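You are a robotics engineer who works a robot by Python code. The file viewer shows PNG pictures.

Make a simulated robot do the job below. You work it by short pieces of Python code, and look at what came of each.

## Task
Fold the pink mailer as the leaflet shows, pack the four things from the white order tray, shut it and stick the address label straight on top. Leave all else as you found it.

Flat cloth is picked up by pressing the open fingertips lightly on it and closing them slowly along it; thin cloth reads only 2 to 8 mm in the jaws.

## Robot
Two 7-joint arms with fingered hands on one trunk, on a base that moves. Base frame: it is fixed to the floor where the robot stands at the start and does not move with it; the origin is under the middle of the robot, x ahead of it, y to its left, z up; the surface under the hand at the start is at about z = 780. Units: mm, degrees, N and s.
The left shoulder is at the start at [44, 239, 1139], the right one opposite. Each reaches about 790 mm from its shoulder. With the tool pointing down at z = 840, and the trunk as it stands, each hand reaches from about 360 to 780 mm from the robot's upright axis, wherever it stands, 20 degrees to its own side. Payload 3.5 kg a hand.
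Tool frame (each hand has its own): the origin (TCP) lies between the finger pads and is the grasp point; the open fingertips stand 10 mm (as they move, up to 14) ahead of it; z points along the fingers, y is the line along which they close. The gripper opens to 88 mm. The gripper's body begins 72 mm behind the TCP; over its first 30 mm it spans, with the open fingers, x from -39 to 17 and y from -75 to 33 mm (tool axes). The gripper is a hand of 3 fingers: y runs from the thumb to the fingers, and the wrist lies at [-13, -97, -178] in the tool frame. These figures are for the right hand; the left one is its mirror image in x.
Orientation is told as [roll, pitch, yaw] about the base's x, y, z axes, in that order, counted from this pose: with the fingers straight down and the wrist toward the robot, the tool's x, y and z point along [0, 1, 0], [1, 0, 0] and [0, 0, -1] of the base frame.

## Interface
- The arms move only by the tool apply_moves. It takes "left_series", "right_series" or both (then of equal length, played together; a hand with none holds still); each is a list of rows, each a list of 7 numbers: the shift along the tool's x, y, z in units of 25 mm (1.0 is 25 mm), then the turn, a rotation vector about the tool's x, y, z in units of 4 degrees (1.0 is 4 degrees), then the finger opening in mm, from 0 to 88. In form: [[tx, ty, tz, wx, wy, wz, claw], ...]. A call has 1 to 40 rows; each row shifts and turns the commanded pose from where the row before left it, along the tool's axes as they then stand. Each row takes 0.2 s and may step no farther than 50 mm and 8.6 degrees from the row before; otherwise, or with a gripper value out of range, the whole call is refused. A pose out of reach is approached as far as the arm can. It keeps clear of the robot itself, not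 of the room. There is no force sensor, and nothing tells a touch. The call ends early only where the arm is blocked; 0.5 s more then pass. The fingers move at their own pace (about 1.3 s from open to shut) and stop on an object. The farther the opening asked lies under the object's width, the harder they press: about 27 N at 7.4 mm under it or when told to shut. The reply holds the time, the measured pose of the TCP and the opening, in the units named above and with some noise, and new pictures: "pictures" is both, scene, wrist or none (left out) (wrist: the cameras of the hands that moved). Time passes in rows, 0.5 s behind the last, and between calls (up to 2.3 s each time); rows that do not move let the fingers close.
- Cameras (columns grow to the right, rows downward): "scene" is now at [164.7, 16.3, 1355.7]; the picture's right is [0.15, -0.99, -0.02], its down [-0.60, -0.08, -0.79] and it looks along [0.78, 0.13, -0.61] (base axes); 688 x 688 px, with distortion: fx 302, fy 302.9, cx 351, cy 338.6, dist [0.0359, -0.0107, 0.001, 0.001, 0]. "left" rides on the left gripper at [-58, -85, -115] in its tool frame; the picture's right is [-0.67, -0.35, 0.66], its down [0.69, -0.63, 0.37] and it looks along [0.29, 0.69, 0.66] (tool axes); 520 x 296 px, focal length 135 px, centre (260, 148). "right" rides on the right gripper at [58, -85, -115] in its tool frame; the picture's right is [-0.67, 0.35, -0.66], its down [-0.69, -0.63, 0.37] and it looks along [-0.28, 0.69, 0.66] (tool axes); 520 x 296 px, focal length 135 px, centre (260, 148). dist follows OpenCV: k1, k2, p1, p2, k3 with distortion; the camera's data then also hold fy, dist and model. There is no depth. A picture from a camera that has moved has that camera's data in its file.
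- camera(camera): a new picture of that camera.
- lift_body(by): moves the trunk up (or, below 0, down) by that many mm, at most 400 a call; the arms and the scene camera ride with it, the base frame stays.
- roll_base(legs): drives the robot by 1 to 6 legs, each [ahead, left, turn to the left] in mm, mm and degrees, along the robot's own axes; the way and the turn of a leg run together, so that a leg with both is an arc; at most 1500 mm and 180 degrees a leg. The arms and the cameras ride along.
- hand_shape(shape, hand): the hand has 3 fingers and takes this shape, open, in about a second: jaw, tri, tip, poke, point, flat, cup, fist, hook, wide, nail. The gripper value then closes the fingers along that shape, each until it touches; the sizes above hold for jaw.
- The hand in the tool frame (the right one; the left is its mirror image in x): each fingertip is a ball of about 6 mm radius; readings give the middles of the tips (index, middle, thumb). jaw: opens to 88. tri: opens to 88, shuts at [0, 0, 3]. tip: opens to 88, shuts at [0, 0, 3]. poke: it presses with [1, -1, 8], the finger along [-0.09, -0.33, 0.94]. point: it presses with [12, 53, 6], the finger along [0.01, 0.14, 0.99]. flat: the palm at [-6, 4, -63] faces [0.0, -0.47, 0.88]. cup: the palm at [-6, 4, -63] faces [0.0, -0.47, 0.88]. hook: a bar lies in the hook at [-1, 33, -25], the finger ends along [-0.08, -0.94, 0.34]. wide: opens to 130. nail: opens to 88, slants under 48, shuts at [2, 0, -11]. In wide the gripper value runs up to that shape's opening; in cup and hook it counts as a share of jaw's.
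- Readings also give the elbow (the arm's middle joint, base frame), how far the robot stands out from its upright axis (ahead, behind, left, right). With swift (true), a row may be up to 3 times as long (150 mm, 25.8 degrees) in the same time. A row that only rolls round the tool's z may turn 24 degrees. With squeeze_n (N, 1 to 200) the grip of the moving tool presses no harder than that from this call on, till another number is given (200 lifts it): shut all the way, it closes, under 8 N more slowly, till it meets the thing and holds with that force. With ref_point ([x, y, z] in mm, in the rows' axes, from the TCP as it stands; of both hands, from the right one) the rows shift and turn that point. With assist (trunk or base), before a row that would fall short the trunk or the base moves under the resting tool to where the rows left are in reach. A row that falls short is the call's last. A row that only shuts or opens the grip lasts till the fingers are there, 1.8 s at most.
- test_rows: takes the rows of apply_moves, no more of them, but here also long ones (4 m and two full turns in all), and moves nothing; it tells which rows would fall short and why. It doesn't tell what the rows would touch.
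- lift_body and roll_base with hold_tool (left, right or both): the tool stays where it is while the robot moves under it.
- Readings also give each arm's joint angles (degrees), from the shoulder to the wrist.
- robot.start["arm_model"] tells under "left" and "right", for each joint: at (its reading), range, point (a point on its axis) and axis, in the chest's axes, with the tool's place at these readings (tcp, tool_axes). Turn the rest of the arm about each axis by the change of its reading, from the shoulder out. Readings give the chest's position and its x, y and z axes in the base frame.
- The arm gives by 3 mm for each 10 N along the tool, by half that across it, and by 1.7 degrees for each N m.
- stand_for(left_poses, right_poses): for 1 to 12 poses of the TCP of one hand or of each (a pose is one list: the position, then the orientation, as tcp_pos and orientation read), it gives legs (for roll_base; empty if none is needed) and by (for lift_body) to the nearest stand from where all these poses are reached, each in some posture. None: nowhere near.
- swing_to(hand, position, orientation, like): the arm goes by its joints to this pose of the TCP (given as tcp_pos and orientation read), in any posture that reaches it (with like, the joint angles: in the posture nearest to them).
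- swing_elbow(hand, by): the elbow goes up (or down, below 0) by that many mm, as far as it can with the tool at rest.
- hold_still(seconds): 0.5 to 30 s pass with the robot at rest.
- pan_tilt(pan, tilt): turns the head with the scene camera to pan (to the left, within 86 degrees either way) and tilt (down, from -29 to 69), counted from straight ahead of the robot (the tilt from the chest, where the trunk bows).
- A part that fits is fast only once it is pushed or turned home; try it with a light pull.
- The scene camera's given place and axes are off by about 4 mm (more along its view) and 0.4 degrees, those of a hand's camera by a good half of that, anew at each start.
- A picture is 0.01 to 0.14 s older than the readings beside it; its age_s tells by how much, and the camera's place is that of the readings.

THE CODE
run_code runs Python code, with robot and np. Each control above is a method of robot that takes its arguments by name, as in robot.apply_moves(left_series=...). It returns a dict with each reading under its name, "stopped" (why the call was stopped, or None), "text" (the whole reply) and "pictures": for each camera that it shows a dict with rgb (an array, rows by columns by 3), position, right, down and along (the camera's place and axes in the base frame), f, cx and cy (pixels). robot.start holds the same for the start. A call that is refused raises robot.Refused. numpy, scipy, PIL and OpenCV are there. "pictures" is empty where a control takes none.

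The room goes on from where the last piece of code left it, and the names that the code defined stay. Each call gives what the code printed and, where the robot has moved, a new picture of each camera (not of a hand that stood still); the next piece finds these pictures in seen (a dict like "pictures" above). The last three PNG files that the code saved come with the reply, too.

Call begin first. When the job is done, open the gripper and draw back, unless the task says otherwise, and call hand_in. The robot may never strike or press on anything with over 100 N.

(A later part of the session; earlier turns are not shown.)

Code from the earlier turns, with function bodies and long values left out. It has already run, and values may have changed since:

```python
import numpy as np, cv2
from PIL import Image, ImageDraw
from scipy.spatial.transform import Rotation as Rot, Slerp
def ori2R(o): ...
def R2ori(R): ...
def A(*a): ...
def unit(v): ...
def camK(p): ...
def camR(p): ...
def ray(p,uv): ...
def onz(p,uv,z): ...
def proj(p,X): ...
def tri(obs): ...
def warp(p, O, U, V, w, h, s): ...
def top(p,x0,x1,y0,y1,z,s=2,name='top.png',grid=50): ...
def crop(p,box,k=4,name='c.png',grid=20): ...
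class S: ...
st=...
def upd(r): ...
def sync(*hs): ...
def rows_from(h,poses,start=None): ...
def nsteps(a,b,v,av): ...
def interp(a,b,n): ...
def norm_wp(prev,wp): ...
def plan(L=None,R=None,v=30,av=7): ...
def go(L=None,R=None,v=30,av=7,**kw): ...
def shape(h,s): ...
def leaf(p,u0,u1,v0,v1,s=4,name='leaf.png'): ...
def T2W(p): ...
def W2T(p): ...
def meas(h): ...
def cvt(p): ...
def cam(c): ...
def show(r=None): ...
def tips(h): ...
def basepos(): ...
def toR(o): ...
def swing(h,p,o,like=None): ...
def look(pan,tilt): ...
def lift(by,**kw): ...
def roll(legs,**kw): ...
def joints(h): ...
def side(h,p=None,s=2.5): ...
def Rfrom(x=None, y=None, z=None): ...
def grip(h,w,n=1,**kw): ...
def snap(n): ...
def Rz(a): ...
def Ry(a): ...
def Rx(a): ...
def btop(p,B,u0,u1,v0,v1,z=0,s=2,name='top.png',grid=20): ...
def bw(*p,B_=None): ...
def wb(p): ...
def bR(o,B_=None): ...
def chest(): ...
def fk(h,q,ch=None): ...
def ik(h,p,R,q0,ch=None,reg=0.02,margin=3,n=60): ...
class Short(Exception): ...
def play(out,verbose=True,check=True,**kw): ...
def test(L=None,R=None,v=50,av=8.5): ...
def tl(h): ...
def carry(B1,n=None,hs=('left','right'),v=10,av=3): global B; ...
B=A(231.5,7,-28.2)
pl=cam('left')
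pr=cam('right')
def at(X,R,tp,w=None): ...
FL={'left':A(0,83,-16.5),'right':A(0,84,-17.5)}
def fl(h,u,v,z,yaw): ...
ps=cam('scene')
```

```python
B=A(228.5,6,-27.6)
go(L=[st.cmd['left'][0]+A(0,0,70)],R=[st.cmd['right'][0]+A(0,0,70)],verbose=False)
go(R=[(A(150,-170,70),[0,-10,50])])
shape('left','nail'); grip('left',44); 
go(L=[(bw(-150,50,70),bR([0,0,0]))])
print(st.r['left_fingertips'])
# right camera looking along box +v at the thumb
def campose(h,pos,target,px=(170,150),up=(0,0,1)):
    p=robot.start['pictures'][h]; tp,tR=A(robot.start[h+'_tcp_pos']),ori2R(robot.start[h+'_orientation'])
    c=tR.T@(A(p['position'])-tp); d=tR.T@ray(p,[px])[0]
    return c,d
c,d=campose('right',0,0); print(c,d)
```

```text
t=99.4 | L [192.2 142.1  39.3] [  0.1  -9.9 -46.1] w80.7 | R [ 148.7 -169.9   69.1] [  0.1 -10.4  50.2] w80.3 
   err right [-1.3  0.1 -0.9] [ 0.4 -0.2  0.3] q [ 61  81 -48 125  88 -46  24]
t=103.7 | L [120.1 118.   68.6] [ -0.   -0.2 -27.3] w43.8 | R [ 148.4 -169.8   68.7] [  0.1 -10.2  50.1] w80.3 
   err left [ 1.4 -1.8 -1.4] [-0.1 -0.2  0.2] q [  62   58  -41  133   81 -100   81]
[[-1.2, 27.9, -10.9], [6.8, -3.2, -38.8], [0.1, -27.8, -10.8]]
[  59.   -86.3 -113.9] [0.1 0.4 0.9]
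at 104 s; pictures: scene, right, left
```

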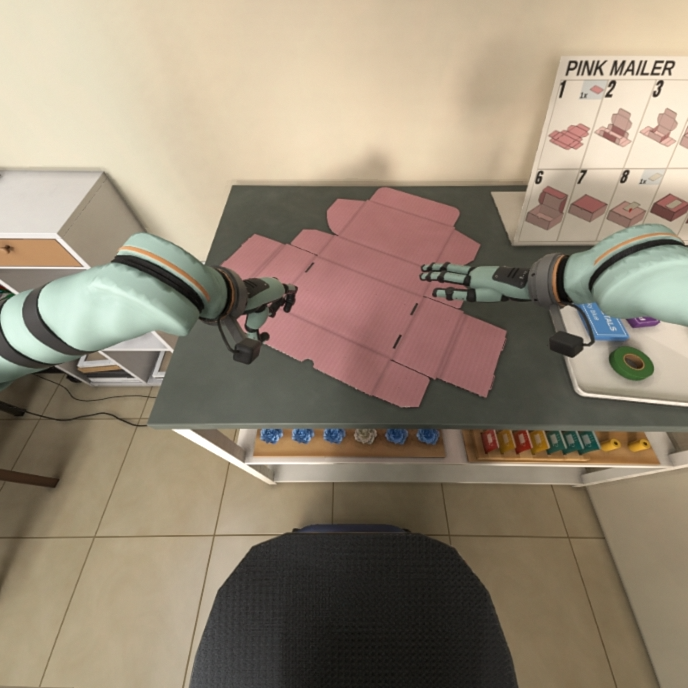

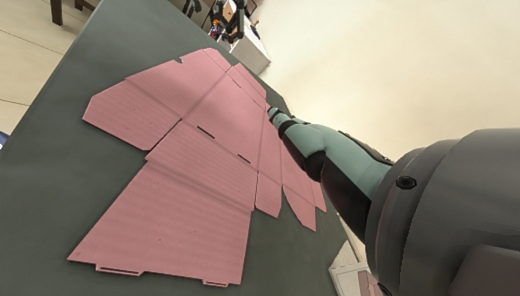

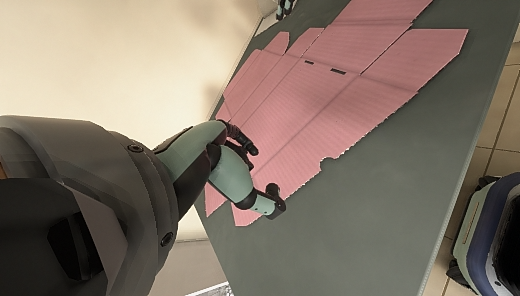

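```python
go(R=[fl('right',-10,-50,50,80),fl('right',-10,-50,12,80)])
go(R=[fl('right',-10,-50,3,80)],v=5)
TN=A(0,-28,-11)
def th(u,v,z,pitch=-10,yaw=0): return at(bw(u,v,z),bR([0,pitch,yaw]),TN)
go(L=[th(-170,50,40),th(-170,50,14)])
for z in (10,8,7,6,5,4,3):
    go(L=[th(-170,50,z)],verbose=False)
    print(z,round(st.cmd['left'][0][2],1),tl('left'))
pl=cam('left'); crop(pl,(200,130,360,250),6,'a.png')
```

```text
t=105.1 | L [120.4 118.2  68.4] [ -0.1  -0.1 -27.5] w43.8 | R [145.7 -96.6 -21.7] [  0.2 -10.   52. ] w80.3 
   err right [-2.2  0.2 -1.9] [ 0.1  0.2 -0.3] q [ 57  62 -55 119  65 -50  34]
t=106.0 | L [120.1 118.   69. ] [ -0.1  -0.1 -27.5] w43.8 | R [146.2 -95.3 -28.5] [  0.3 -10.5  52. ] w0.0 
   err right [-1.6  1.6  0.3] [ 0.6 -0.1 -0.4] q [ 56  61 -55 119  64 -48  33]
t=107.1 | L [127.3 113.    5.5] [  0.2  -9.9 -27.7] w43.8 | R [147.1 -95.8 -27.8] [  0.1 -10.8  52. ] w80.3 
   err left [ 0.2 -2.4 -2.5] [ 0.2 -0.  -0. ] q [ 47  54 -42 132  53 -84  72]
10 4.0 l z1.8 tips [[-1.2, 27.9, -10.9], [6.8, -3.2, -38.8], [0.1, -27.8, -10.8]] tz [17.3 39.5  7.7]
8 2.0 l z1.0 tips [[-1.2, 27.9, -10.9], [6.8, -3.2, -38.8], [0.1, -27.8, -10.8]] tz [16.5 38.7  6.9]
7 1.0 l z0.7 tips [[-1.2, 27.9, -10.9], [6.8, -3.2, -38.8], [0.1, -27.8, -10.8]] tz [16.2 38.4  6.6]
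6 0.0 l z0.8 tips [[-1.2, 27.9, -10.9], [6.8, -3.2, -38.8], [0.1, -27.8, -10.8]] tz [16.3 38.5  6.7]
5 -1.0 l z0.7 tips [[-1.2, 27.9, -10.9], [6.8, -3.2, -38.8], [-1.4, -28.3, -12.7]] tz [16.2 38.4  8.4]
4 -2.0 l z0.6 tips [[-1.2, 27.9, -10.9], [6.8, -3.2, -38.8], [-0.8, -28.8, -12.0]] tz [16.  38.3  7.6]
3 -3.0 l z0.4 tips [[-1.2, 27.9, -10.9], [6.8, -3.2, -38.8], [-0.3, -28.7, -11.9]] tz [15.8 38.1  7.3]
at 111 s; pictures: scene, right, left, a.png
```

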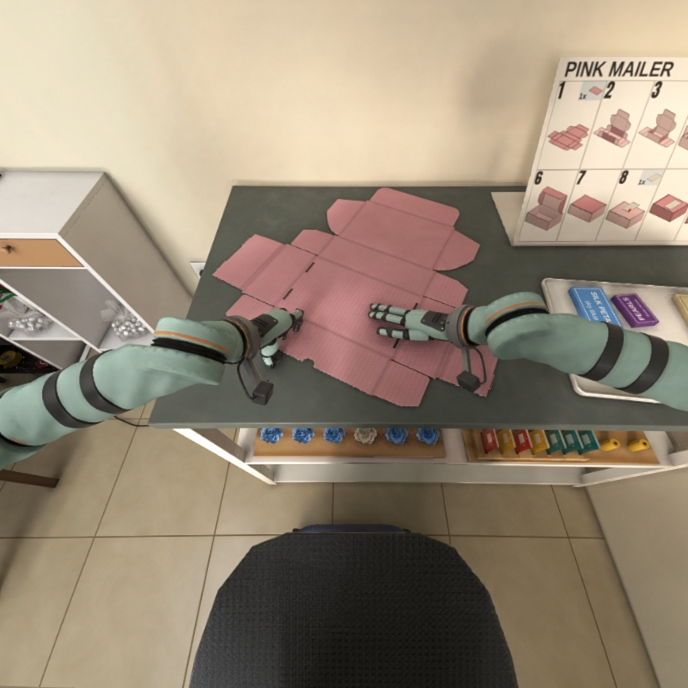

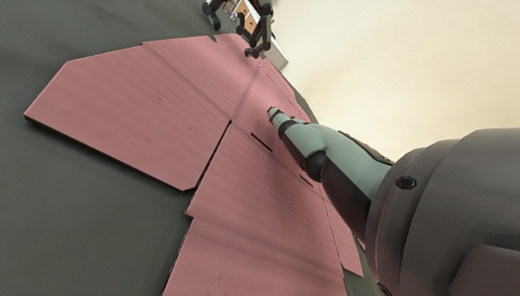

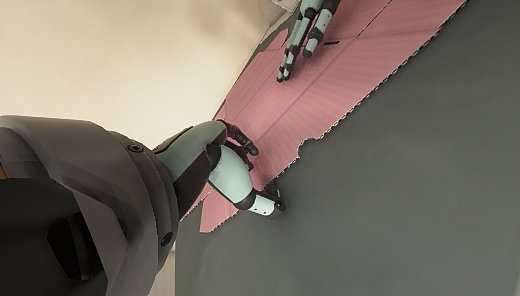

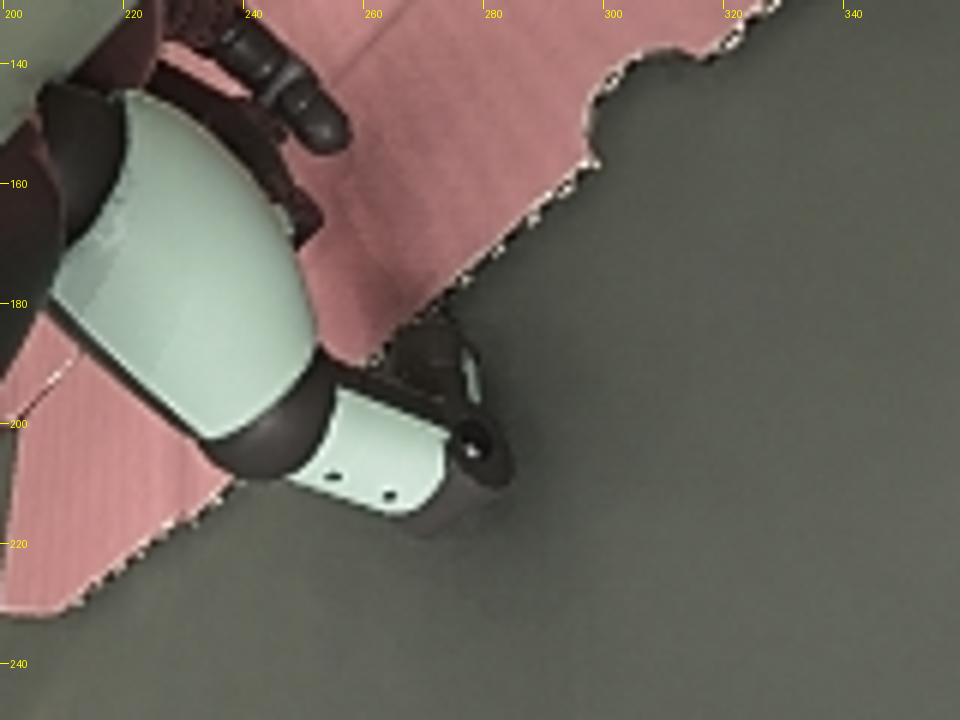

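```python
go(L=[th(-170,50,6.5)],verbose=False)
ims=[]
for u in (-162,-157,-152,-147):
    go(L=[th(u,50,6.5)],v=3,verbose=False)
    print(u,meas('left')[0]-st.cmd['left'][0],tl('left'),wb(tips('left')[2]))
    ims.append(np.array(crop(cam('left'),(220,120,340,230),5,None)))
Image.fromarray(np.vstack([np.hstack(ims[:2]),np.hstack(ims[2:])])).save('a.png')
```

```text
-162 [-0.8  0.1 -0.3] l z0.2 tips [[-1.2, 27.9, -10.9], [6.8, -3.2, -38.8], [0.2, -28.5, -10.7]] tz [15.7 37.9  5.8] [-163.2   49.9    5.8]
-157 [-1.1 -1.3  0.2] l z0.7 tips [[-1.2, 27.9, -10.9], [6.8, -3.2, -38.8], [0.5, -29.6, -11.5]] tz [16.2 38.4  7. ] [-159.    48.8    7. ]
-152 [-0.9  0.4 -0.6] l z-0.1 tips [[-1.2, 27.9, -10.9], [6.8, -3.2, -38.8], [0.6, -28.2, -11.7]] tz [15.4 37.6  6.6] [-153.3   50.5    6.6]
-147 [-0.9  0.2  0.4] l z0.9 tips [[-1.2, 27.9, -10.9], [6.8, -3.2, -38.8], [-0.5, -28.4, -12.5]] tz [16.4 38.6  8.4] [-148.5   49.2    8.4]
at 115 s; pictures: scene, left, a.png
```

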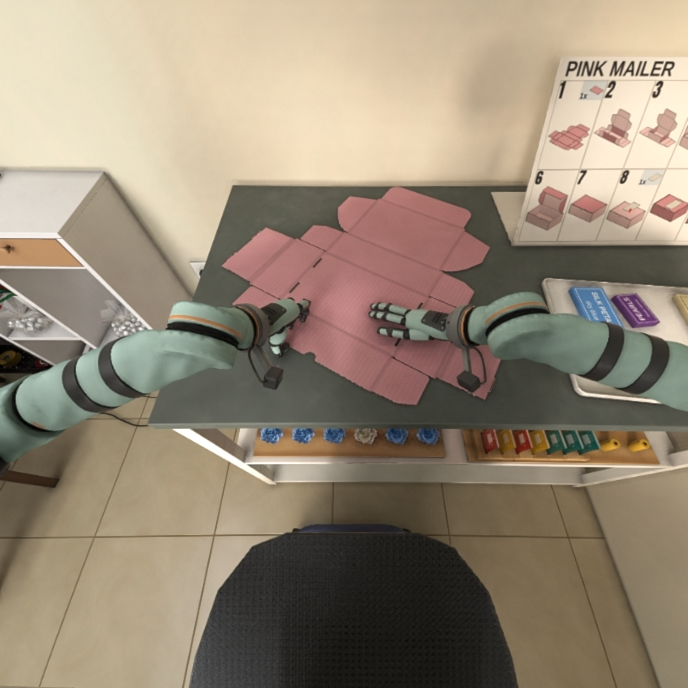

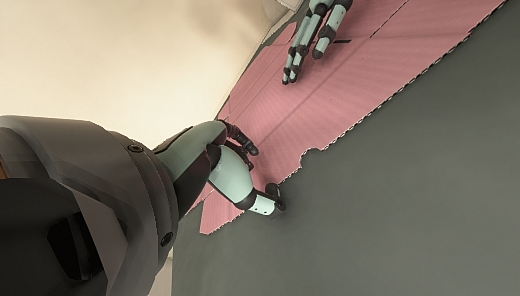

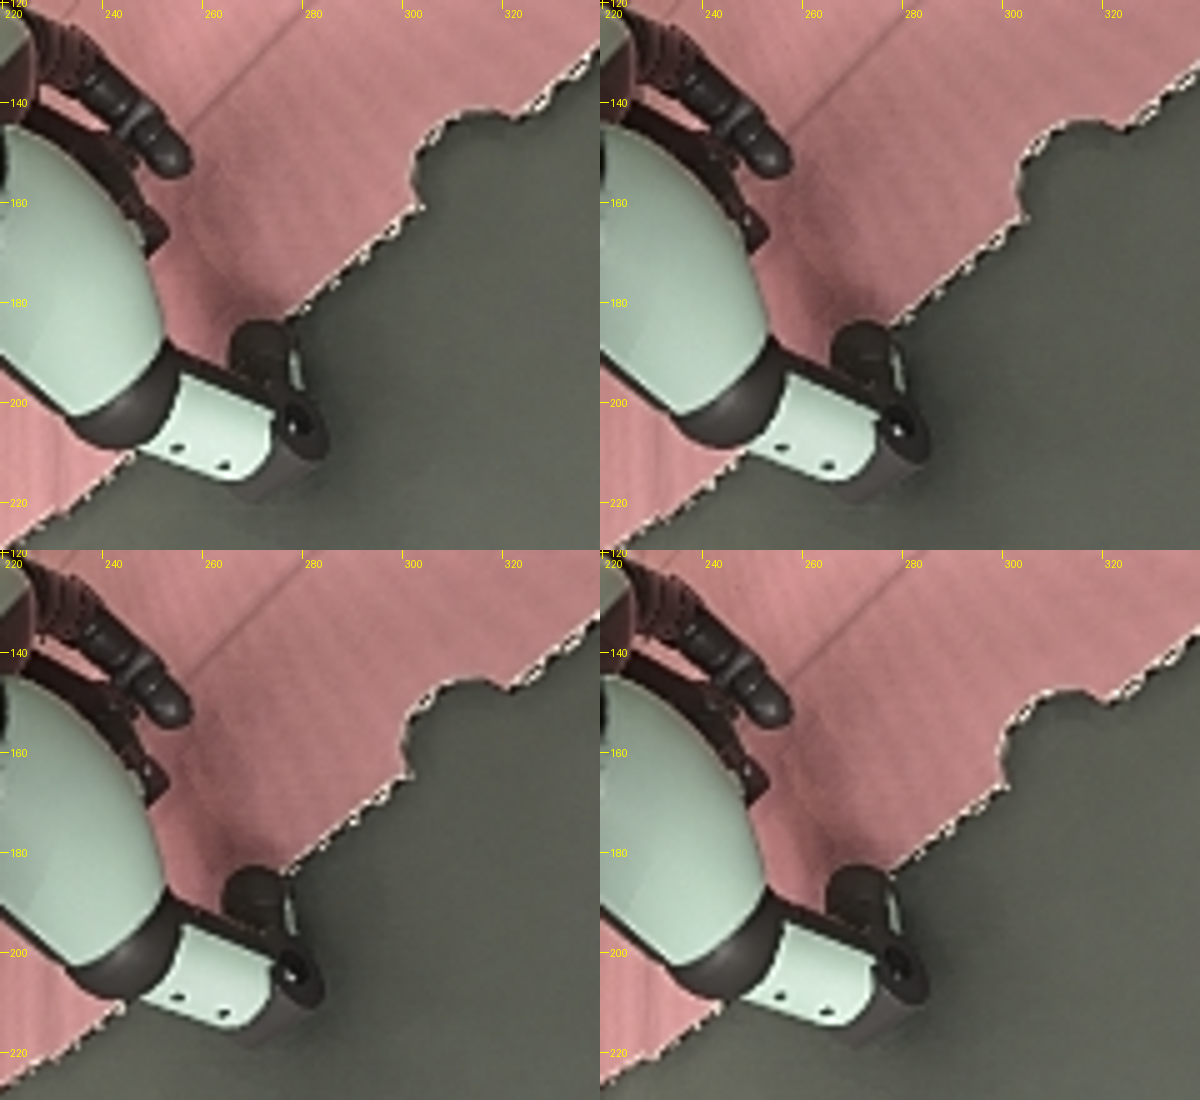

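```python
ims=[]
for u,z in ((-146,10),(-145,14),(-144,19),(-142,25)):
    go(L=[th(u,50,z)],v=2,verbose=False)
    print(u,meas('left')[0]-st.cmd['left'][0],tl('left'),wb(tips('left')[2]))
    ims.append(np.array(crop(cam('left'),(220,120,340,230),5,None)))
Image.fromarray(np.vstack([np.hstack(ims[:2]),np.hstack(ims[2:])])).save('a.png')
pr=cam('right'); crop(pr,(170,0,310,90),7,'b.png')
```

```text
-146 [-0.5 -0.4 -0.8] l z3.2 tips [[-1.2, 27.9, -10.9], [6.8, -3.2, -38.8], [-1.3, -29.5, -11.2]] tz [18.7 40.9  9.2] [-147.7   48.1    9.2]
-145 [-0.4 -0.7 -1.9] l z6.1 tips [[-1.2, 27.9, -10.9], [6.8, -3.2, -38.8], [-1.3, -29.5, -11.2]] tz [21.6 43.8 12.1] [-146.5   47.9   12.1]
-144 [-1.3 -1.9 -0.4] l z12.6 tips [[-1.2, 27.9, -10.9], [6.8, -3.2, -38.8], [-1.0, -28.4, -11.3]] tz [28.1 50.3 18.8] [-144.7   46.7   18.8]
-142 [-0.2 -2.7 -0.2] l z18.8 tips [[-1.2, 27.9, -10.9], [6.8, -3.2, -38.8], [-1.0, -28.4, -11.3]] tz [34.4 56.5 25. ] [-141.4   46.5   25. ]
at 119 s; pictures: scene, left, a.png, b.png
```

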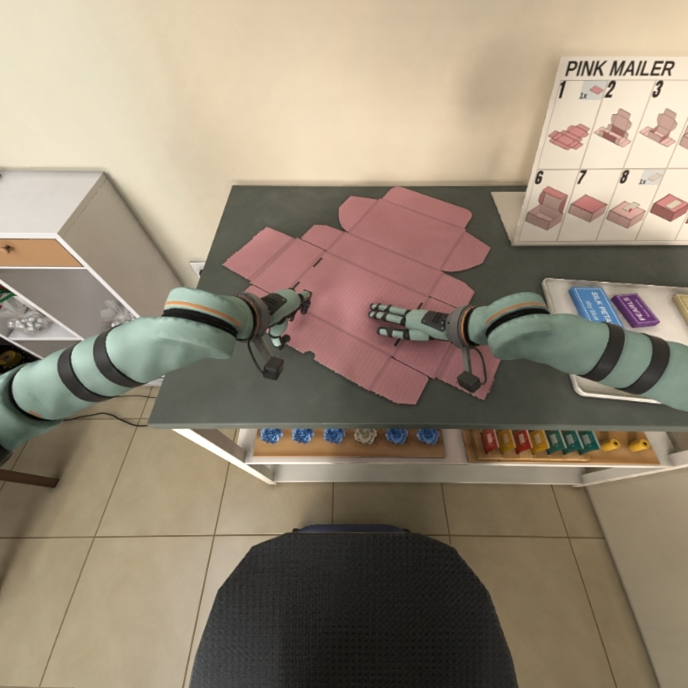

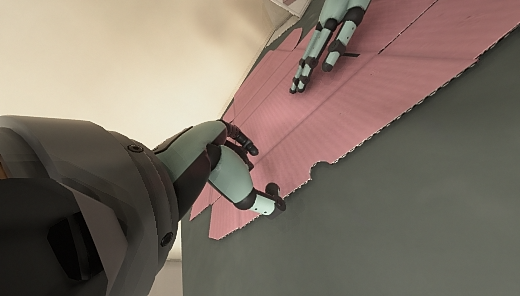

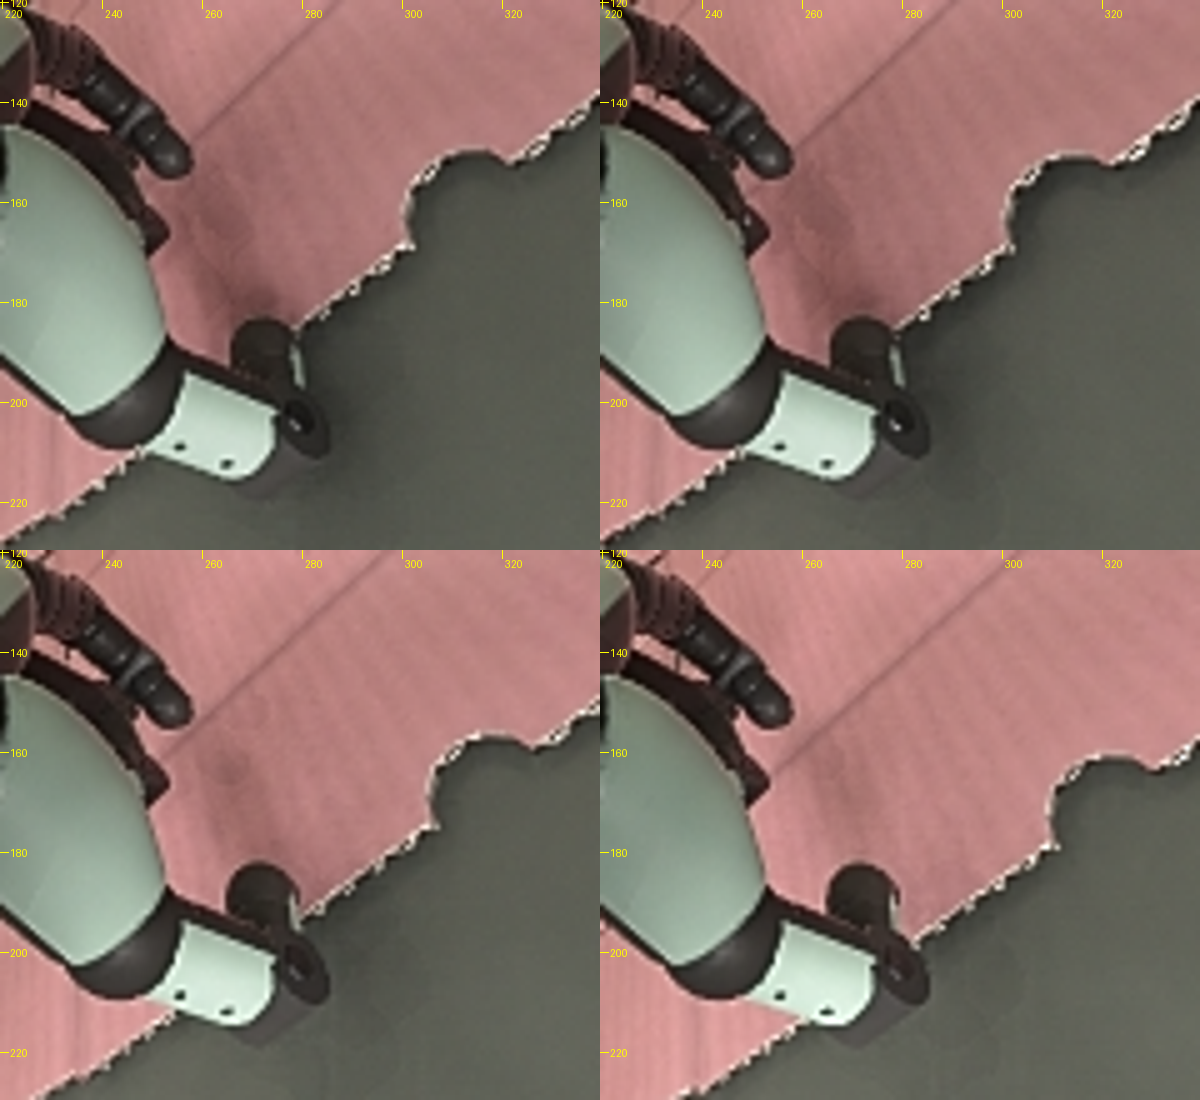

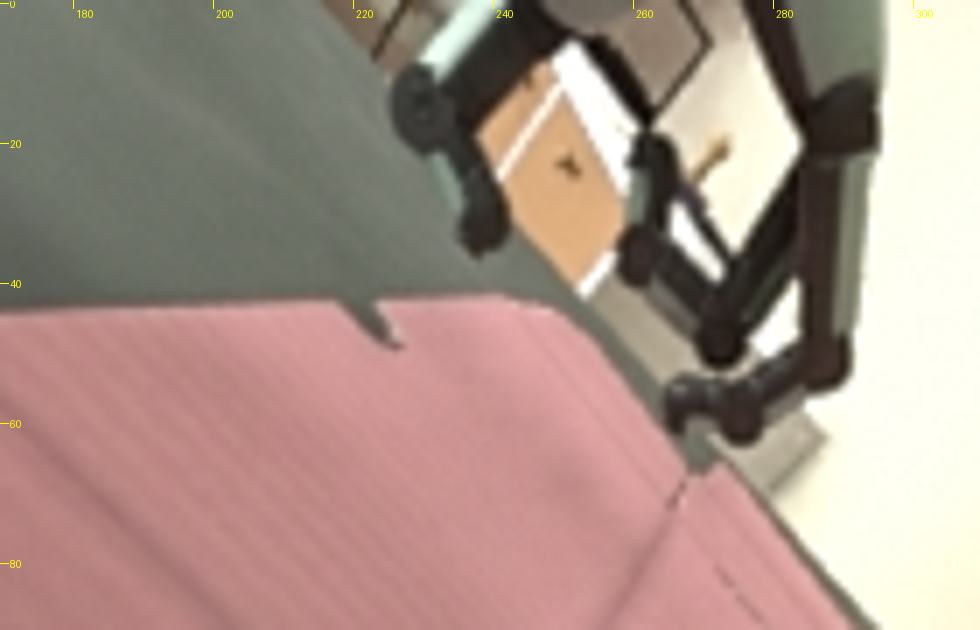

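```python
lib5 = r'''
def mir(P): return [(u,-v) for u,v in P]
UB,VB,HH=76.5,120.5,75.5
PAN={}
def addp(n,par,h0,h1,poly): PAN[n]=dict(par=par,h0=A(*h0,0) if h0 else None,ax=unit(A(*h1,0)-A(*h0,0)) if h0 else None,poly=np.c_[A(poly),np.zeros(len(poly))])
addp('base',None,None,None,[(-UB,-VB),(UB,-VB),(UB,VB),(-UB,VB)])
addp('F','base',(-UB,0),(-UB,1),[(-UB,-118.5),(-UB,118.5),(-151.5,118.5),(-151.5,11),(-144,7),(-141,0),(-144,-7),(-151.5,-11),(-151.5,-118.5)])
addp('K','base',(UB,0),(UB,-1),[(UB,-118.5),(UB,118.5),(152,118.5),(152,-118.5)])
addp('lid','K',(152,0),(152,-1),[(152,-112),(152,112),(302,112),(302,-112)])
addp('tuck','lid',(302,0),(302,-1),[(302,-107),(302,107),(355,107),(367,101),(373,88),(373,-88),(367,-101),(355,-107)])
for s,n in ((1,'L'),(-1,'R')):
    m=(lambda P:P) if s==1 else mir
    def hh(v): return (0,s*v),(s,s*v)
    addp('eF'+n,'F',*hh(118.5),m([(-79,118.5),(-79,187),(-82,190.5),(-133,190.5),(-146,166),(-149.5,118.5)]))
    addp('eK'+n,'K',*hh(118.5),m([(79,118.5),(79,187),(82,190.5),(135,190.5),(147,166),(150,118.5)]))
    addp('S'+n,'base',*hh(VB),m([(-77.5,VB),(77.5,VB),(77.5,197),(-77.5,197)]))
    addp('b'+n,'S'+n,*hh(197),m([(-74,197),(74,197),(74,203.5),(-74,203.5)]))
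    addp('I'+n,'b'+n,*hh(203.5),m([(-74,203.5),(74,203.5),(71,278),(54,278),(54,281),(26,281),(26,278),(-26,278),(-26,281),(-54,281),(-54,278),(-71,278)]))
    addp('d'+n,'lid',*hh(112),m([(154,112),(159,129),(172,146),(191,162),(217,178),(272,178),(295,112)]))
ANG={n:0. for n in PAN}
def frames(ang=None,B_=None,tilt=None):
    ang={**ANG,**(ang or {})}; b=B if B_ is None else B_; F={}
    for n,p in PAN.items():
        if p['par'] is None:
            F[n]=(Rz(b[2]),A(b[0],b[1],2.)) if len(b)==3 else (Rz(b[2])@Ry(b[4])@Rx(b[5]),A(b[0],b[1],2.+b[3]))
            continue
        R,t=F[p['par']]; Q=Rot.from_rotvec(p['ax']*np.radians(ang[n])).as_matrix()
        F[n]=(R@Q,t+R@(p['h0']-Q@p['h0']))
    return F
def ppt(n,u,v,w=0,ang=None,B_=None):
    R,t=frames(ang,B_)[n]; return t+R@A(u,v,w)
def polys(ang=None,B_=None):
    F=frames(ang,B_); return {n:F[n][1]+p['poly']@F[n][0].T for n,p in PAN.items()}
def dens(P,k=8):
    return np.vstack([P[i]+(P[(i+1)%len(P)]-P[i])*np.arange(k)[:,None]/k for i in range(len(P))]+[P[:1]])
def over(p,ang=None,B_=None,box=None,k=None,name='ov.png',only=None,draw=True):
    if box is None:
        if p['rgb'].shape[1]==520: box=(0,0,520,296)
        else:
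            u=proj(p,np.vstack(list(polys(ang,B_).values()))); box=tuple(int(x) for x in (*np.clip(u.min(0)-30,0,688),*np.clip(u.max(0)+30,0,688)))
    k=k or min(1200/(box[2]-box[0]),1000/(box[3]-box[1]))
    im=crop(p,box,k,None); d=ImageDraw.Draw(im,'RGBA')
    if draw:
      for n,P in polys(ang,B_).items():
        if only and n not in only: continue
        u=proj(p,dens(P)); ok=np.abs(u).max(1)<3000; u=(u-A(box[:2])+.5)*k
        for i in range(len(u)-1):
            if ok[i] and ok[i+1]: d.line([tuple(u[i]),tuple(u[i+1])],fill=(0,255,255,170),width=1)
    if name: im.save(name)
    return im
def pink(p):
    a=p['rgb'].astype(float)+1; r,g,b=a[...,0],a[...,1],a[...,2]
    return (r/g>1.22)&(b/g>0.88)&(b/g<1.3)&(r>50)
def rmask(p,ang=None,B_=None,ss=2):
    H,W=p['rgb'].shape[:2]; m=np.zeros((H*ss,W*ss),np.uint8)
    for P in polys(ang,B_).values():
        u=proj(p,dens(P,4))
        if np.abs(u).max()>5000: continue
        cv2.fillPoly(m,[np.round(((u+.5)*ss-.5)*16).astype(np.int32)],255,shift=4)
    return cv2.resize(m,(W,H),interpolation=cv2.INTER_AREA)/255.
def armmask(p):
    a=p['rgb'].astype(float)+1; r,g,b=a[...,0],a[...,1],a[...,2]
    m=((g/r>1.1)&(g>95))|(a.max(2)<55)
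    return cv2.dilate(m.astype(np.uint8),np.ones((5,5),np.uint8))>0
def fitmask(ps,names=(),pose=True,ang=None,B_=None,step=4,quiet=False):
    from scipy.optimize import minimize
    ang={**ANG,**(ang or {})}; b=A(B if B_ is None else B_)
    Ms=[(pink(p).astype(float),~armmask(p)) for p in ps]
    def un(x):
        bb=b.copy(); i=0
        if pose: bb[:3]=b[:3]+x[:3]*A(1,1,.4); i=3
        return {**ang,**{n:ang[n]+x[i+j] for j,n in enumerate(names)}},bb
    def cost(x):
        a,bb=un(x); return sum(np.abs((rmask(p,a,bb)-m)*w).sum() for p,(m,w) in zip(ps,Ms))
    n=len(names)+3*pose; x=np.zeros(n)
    for s in (step,step/3):
        r=minimize(cost,x,method='Nelder-Mead',options=dict(initial_simplex=np.vstack([x,x+np.eye(n)*s]),xatol=.15,fatol=1,maxfev=120*n)); x=r.x
    a,bb=un(x)
    if not quiet: print('fit B',bb,{k:round(a[k],1) for k in names},'cost',round(r.fun))
    return a,bb
'''
open('lib5.py','w').write(lib5); exec(lib5)
go(L=[st.cmd['left'][0]+A(0,0,60),(A(120,290,170),[0,0,-20])],R=[st.cmd['right'][0]+A(0,0,60),(A(100,-290,150),[0,0,20])])
shape('right','nail'); grip('right',44)
ps=cam('scene'); _,B=fitmask([ps],B_=[235,3,-32]); over(ps)
```

```text
t=122.7 | L [120.5 287.6 169.5] [  0.3  -0.1 -20.2] w44.3 | R [ 100.3 -289.4  149.2] [ 0.2 -0.3 20.1] w80.5 
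   err left [ 0.5 -2.4 -0.5] [ 0.2 -0.2 -0.2] q [ 42  93  -8 128 107 -81  55]
   err right [ 0.3  0.6 -0.8] [ 0.3 -0.2  0.1] q [ 63 112 -42 134 102 -55  49]
fit B [238.2  -1.5 -31.7] {} cost 4395
at 125 s; pictures: scene, right, left, ov.png
```

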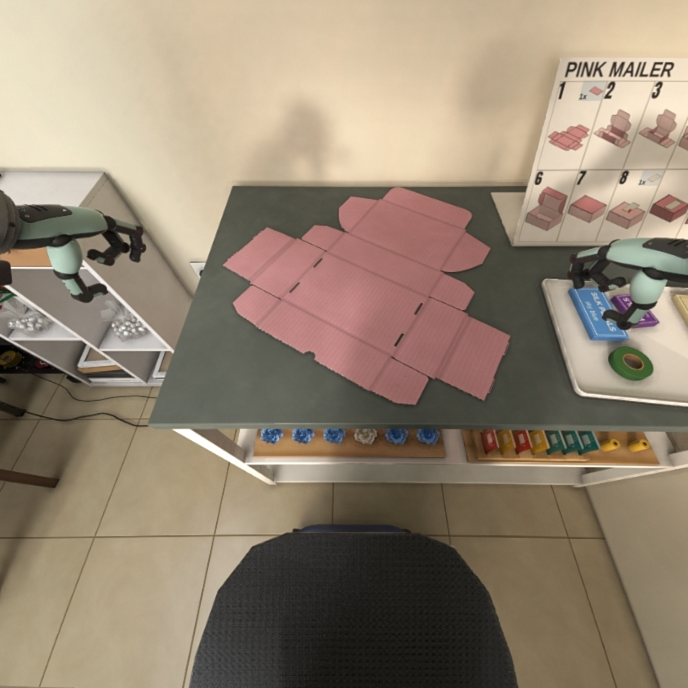

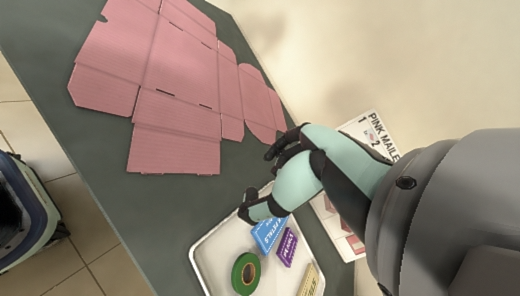

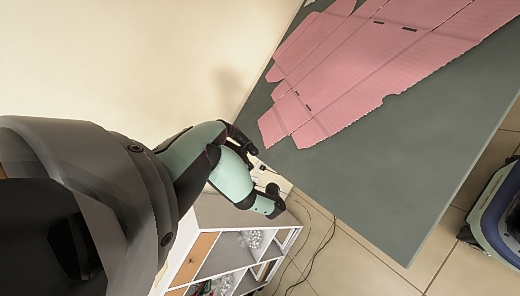

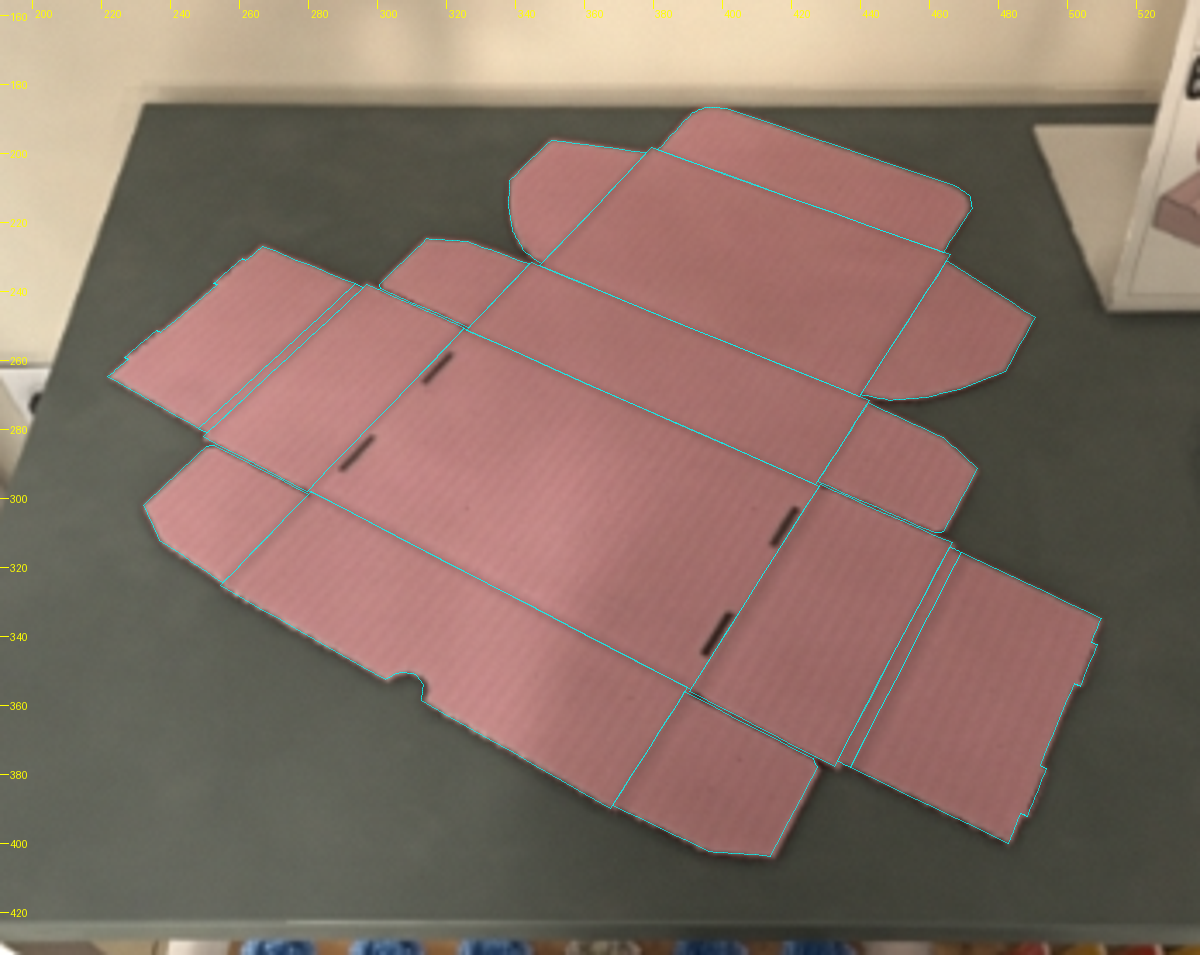

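```python
IN={'left':A(-1.2,27.9,-10.9),'right':A(1,27.9,-10.9)}
def ix(h,u,v,z,pitch=10,yaw=0,B_=None): return at(bw(u,v,z,B_=B_),bR([0,pitch,yaw],B_=B_),IN[h])
go(L=[ix('left',90,235,80),ix('left',90,235,14)])
for z in (9,7,5.5):
    go(L=[ix('left',90,235,z)],verbose=False); print(z,(meas('left')[0]-st.cmd['left'][0]),tl('left'))
def turnB(b,piv,da):
    c=bw(*piv,0,B_=b); q=c+Rz(da)@(A(b[0],b[1],0)-c); return A(q[0],q[1],b[2]+da)
go(L=[ix('left',78,235,5.5)],v=4,verbose=False)
go(L=[ix('left',78,235,5.5,B_=turnB(B,(75,-120),da)) for da in np.arange(1.5,16,1.5)])
B=turnB(B,(75,-120),15)
ps=cam('scene'); over(ps)
```

```text
Traceback (most recent call last):
  File "code32", line 4, in <module>
    go(L=[ix('left',90,235,80),ix('left',90,235,14)])
    ~~^^^^^^^^^^^^^^^^^^^^^^^^^^^^^^^^^^^^^^^^^^^^^^^
Short: TEST: left hand would fall short: row 12, 14 (row 12: the arm is stretched; short by 16.0 mm and 1.0 degrees; the last pose is in reach with the trunk moved by -50.0 mm; with assist the robot looks for a place from which the rows are in reach)
left fingertips at the last pose, as now bent (base frame): [[785.0, 729.0, 793.0], [764.0, 746.0, 826.0], [734.0, 749.0, 804.0]]
at 125 s; pictures: scene
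```

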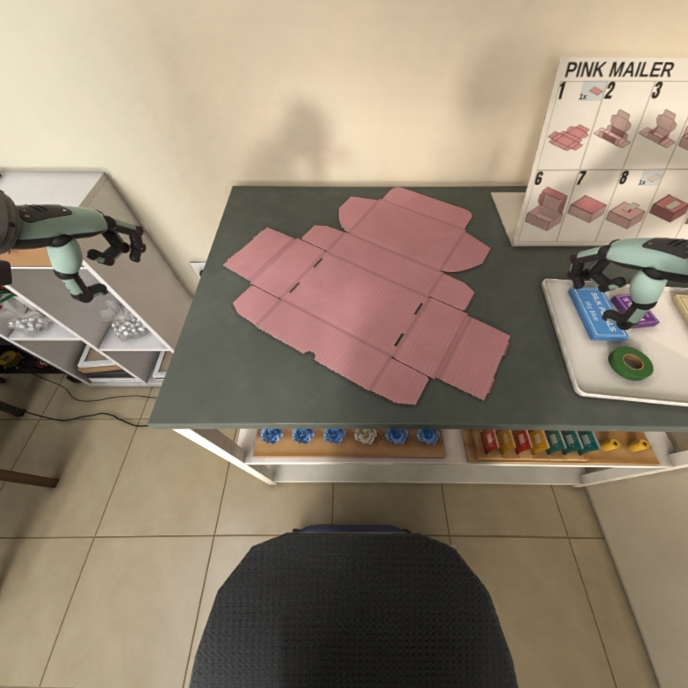

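```python
go(L=[A(160,280,200)],R=[A(140,-280,200)],verbose=False)
lift(-60)
def turnB(b,piv,da):
    c=bw(*piv,0,B_=b); q=c+Rz(da)@(A(b[0],b[1],0)-c); return A(q[0],q[1],b[2]+da)
go(L=[ix('left',88,240,80,5),ix('left',88,240,14,5)])
for z in (9,7,5.5):
    go(L=[ix('left',88,240,z,5)],verbose=False); print(z,(meas('left')[0]-st.cmd['left'][0]),tl('left'))
go(L=[ix('left',78,240,5.5,5)],v=4,verbose=False)
go(L=[ix('left',78,240,5.5,5,B_=turnB(B,(75,-120),da)) for da in np.arange(1.5,16,1.5)])
B=turnB(B,(75,-120),15)
ps=cam('scene'); over(ps)
```

```text
t=128.2 | L [158.9 277.3 141. ] [ -0.2  -0.3 -20.2] w44.3 | R [ 137.5 -278.9  141.3] [ 0.2  0.  20. ] w42.5 
chest [-271.2    2.4  197.3] [0.9137, 0.166, -0.371] [-74.0, 380.0]
t=131.7 | L [418.1 173.5   2.4] [ -0.    5.1 -31.7] w44.3 | R [ 141.  -281.1  137.5] [ 0.3  0.3 19.9] w42.5 
   err left [ 2.9  0.8 -3.2] [ 0.1  0.1 -0.1] q [ 94  38 -41  47  92 -82  14]
9 [ 1.6  1.6 -2.3] l z-1.7 tips [[-1.2, 27.9, -10.9], [6.8, -3.2, -38.8], [-1.0, -28.4, -11.3]] tz [ 6.7 37.2 12.1]
7 [ 1.5  1.6 -0.5] l z-1.9 tips [[-1.2, 27.9, -10.9], [6.8, -3.2, -38.8], [-1.0, -28.4, -11.3]] tz [ 6.5 37.  11.9]
5.5 [1.6 1.4 0.9] l z-2.0 tips [[-0.8, 27.8, -10.9], [6.8, -3.2, -38.8], [-1.0, -28.4, -11.3]] tz [ 6.6 36.9 11.6]
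t=136.7 | L [318.  211.3  -3.1] [  0.5   4.7 -16.9] w44.6 | R [ 140.4 -280.8  138.4] [ 0.3  0.3 19.9] w42.5 
   err left [ 0.1  0.9 -0.2] [ 0.4 -0.4 -0.2] q [ 79  58 -42  91  87 -88  53]
at 137 s; pictures: scene, right, left, ov.png
```

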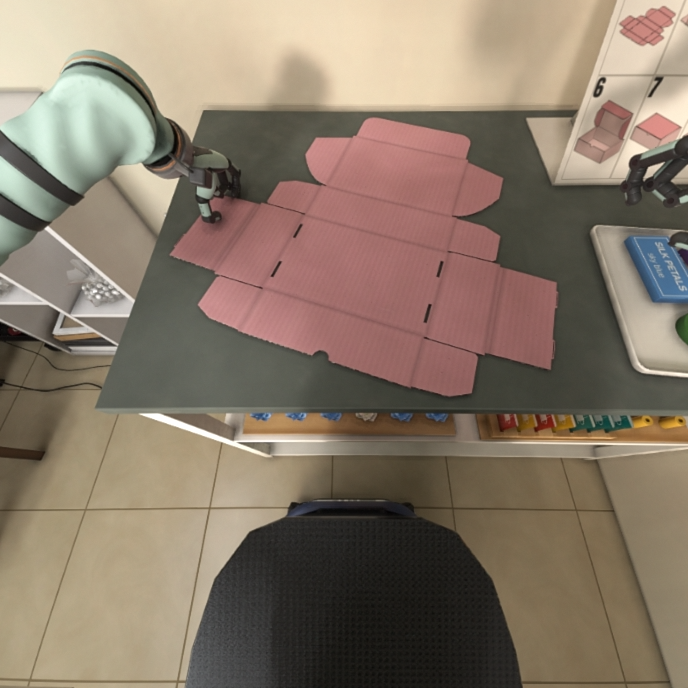

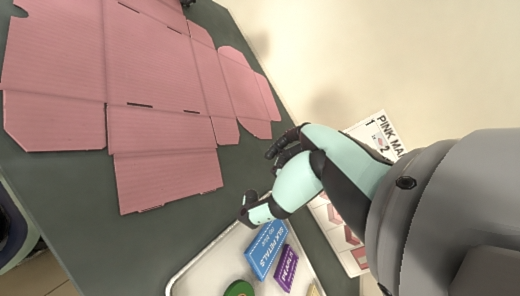

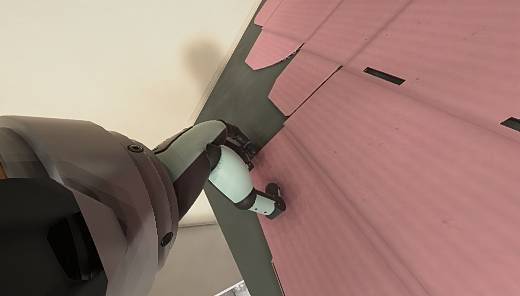

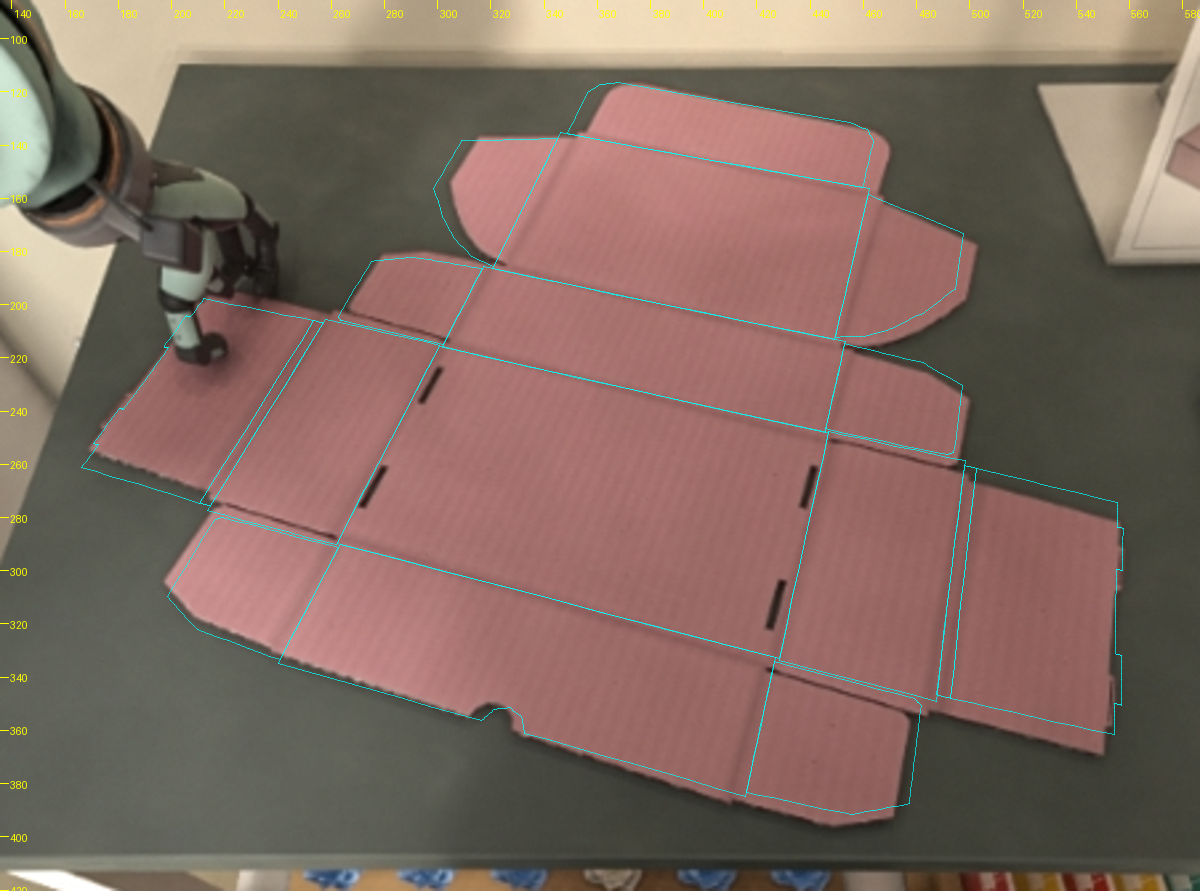

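```python
go(L=[ix('left',78,240,5.5,5,B_=turnB(B,(75,-150),da)) for da in np.arange(1.5,16.6,1.5)])
B=turnB(B,(75,-150),16)
ps=cam('scene'); _,B=fitmask([ps],step=6); over(ps); print(wb(tips('left')[0]))
```

```text
t=139.3 | L [207.4 221.3  -3. ] [-0.   4.7 -0.2] w43.7 | R [ 139.3 -280.   138.8] [ 0.3  0.3 20.1] w42.5 
   err left [ 1.5  1.8 -0.1] [-0.  -0.3  0. ] q [ 73  73 -45 122  87 -98  94]
fit B [156.8 -22.8  -2.1] {} cost 4918
[ 69.6 245.7   6.4]
at 139 s; pictures: scene, left, ov.png
```

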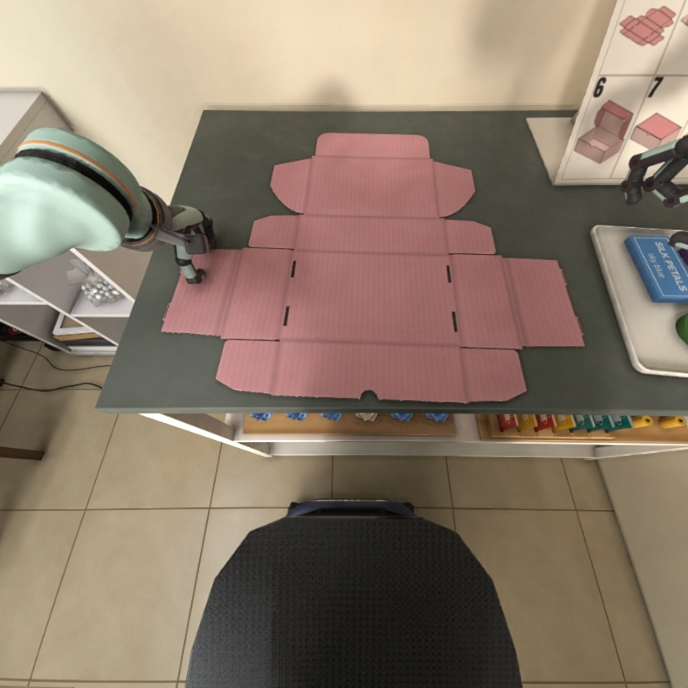

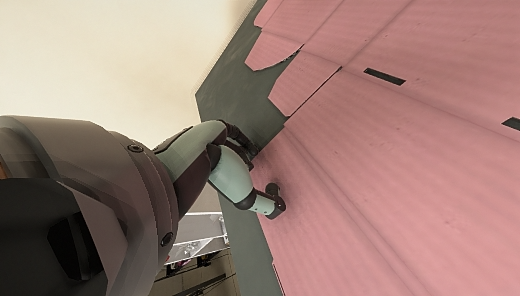

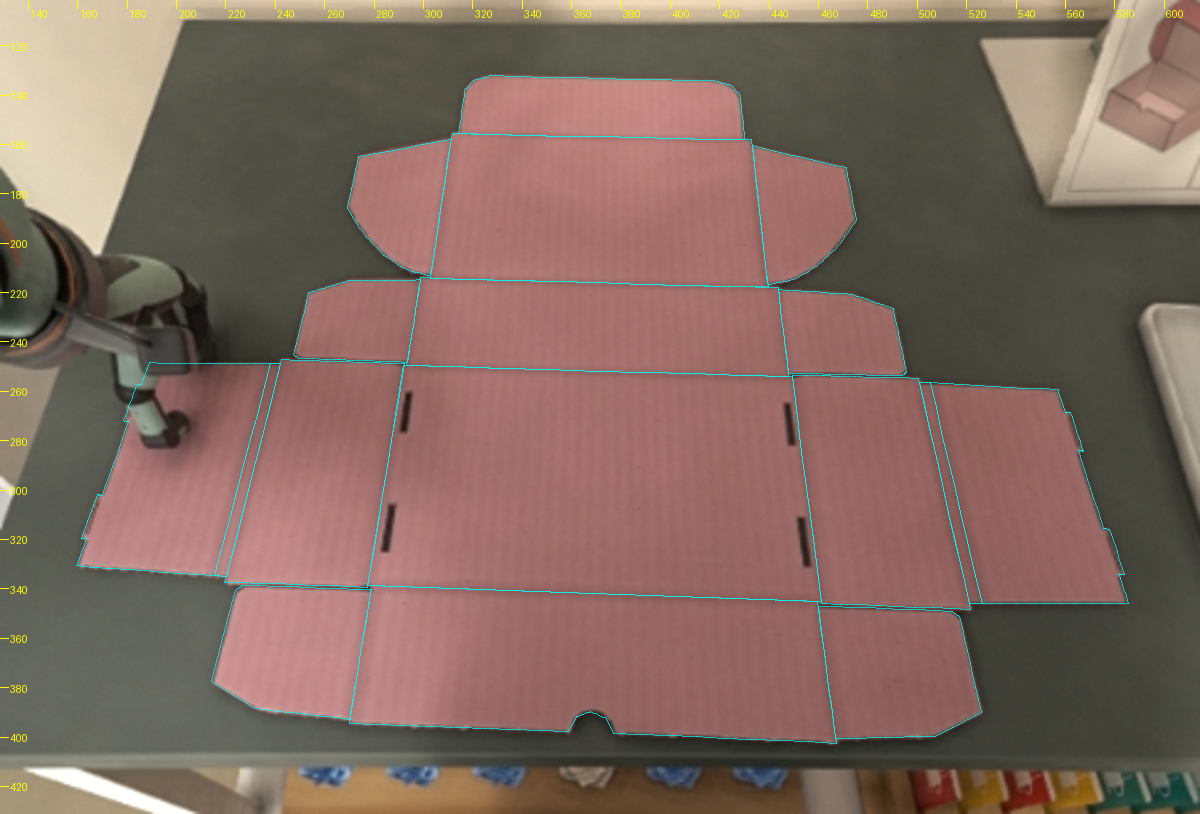

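```python
def ixw(h,X,Y,z,pitch=5,yaw=0): return at(A(X,Y,z),[0,pitch,yaw],IN[h])
go(R=[ixw('right',245,-258,70),ixw('right',245,-258,14)])
go(R=[ixw('right',245,-258,5.5)],v=3); print(tl('right'))
go(L=[ixw('left',228,220,5.5)],R=[ixw('right',228,-258,5.5)],v=4,verbose=False)
go(L=[ixw('left',187,226,5.5)],R=[ixw('right',187,-252,5.5)],v=5)
print(tips('left')[0],tips('right')[0])
go(L=[ixw('left',197,226,8),ixw('left',200,226,110)],R=[ixw('right',197,-252,8),ixw('right',200,-252,110)],v=15)
ps=cam('scene'); _,B=fitmask([ps],B_=[118,-17,0],step=6); over(ps)
pl=cam('left'); pr=cam('right'); fitmask([pl]); fitmask([pr])
Image.fromarray(np.vstack([over(pl,k=2.2,name=None),over(pr,k=2.2,name=None)])).save('b.png')
```

```text
t=141.0 | L [205.7 221.4  -2.6] [-0.   4.7 -0.2] w43.0 | R [ 217.7 -261.4    3.5] [-0.3  5.   0.1] w42.5 
   err right [ 1.4 -2.4 -2.1] [-0.3 -0.   0.2] q [ 69  79 -40 119  89 -92  84]
t=142.1 | L [206.2 222.   -2. ] [ 0.   4.8 -0.2] w44.2 | R [ 218.4 -260.6   -3.1] [-0.2  4.7  0.2] w42.6 
   err right [ 2.2 -1.6 -0.2] [-0.2 -0.3  0.2] q [ 68  79 -40 119  87 -91  84]
r z-3.1 tips [[0.4, 26.8, -10.9], [-8.3, -2.9, -39.5], [0.5, -29.0, -11.2]] tz [ 5.6 36.5 10.4]
t=145.9 | L [160.4 229.7  -1.4] [-0.   4.5 -0.2] w44.0 | R [ 161.3 -254.3   -2.4] [-0.2  4.2 -0.1] w43.8 
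   err left [2.2 2.5 1.5] [-0.  -0.5 -0.1] q [ 70  80 -43 133  88 -98 100]
   err right [ 3.1 -1.3  0.5] [-0.2 -0.8 -0. ] q [ 64  86 -39 132  87 -91  93]
[189.7 229.2   7.3] [ 190.  -254.1    6.6]
t=148.5 | L [172.7 228.4  98.8] [ 0.1  5.1 -0.2] w43.7 | R [ 174.4 -255.2   98.7] [-0.3  5.   0.1] w42.7 
   err left [ 1.4  1.2 -2.8] [ 0.1  0.1 -0.2] q [  87   83  -42  127  110 -108   99]
   err right [ 3.1 -2.2 -2.9] [-0.3 -0.   0.2] q [  80   89  -37  127  109 -103   92]
fit B [119.7 -20.5  -0.1] {} cost 4404
fit B [117.2 -24.   -0.3] {} cost 2011
fit B [112.7 -18.2  -0.1] {} cost 692
at 149 s; pictures: scene, right, left, ov.png, b.png
```

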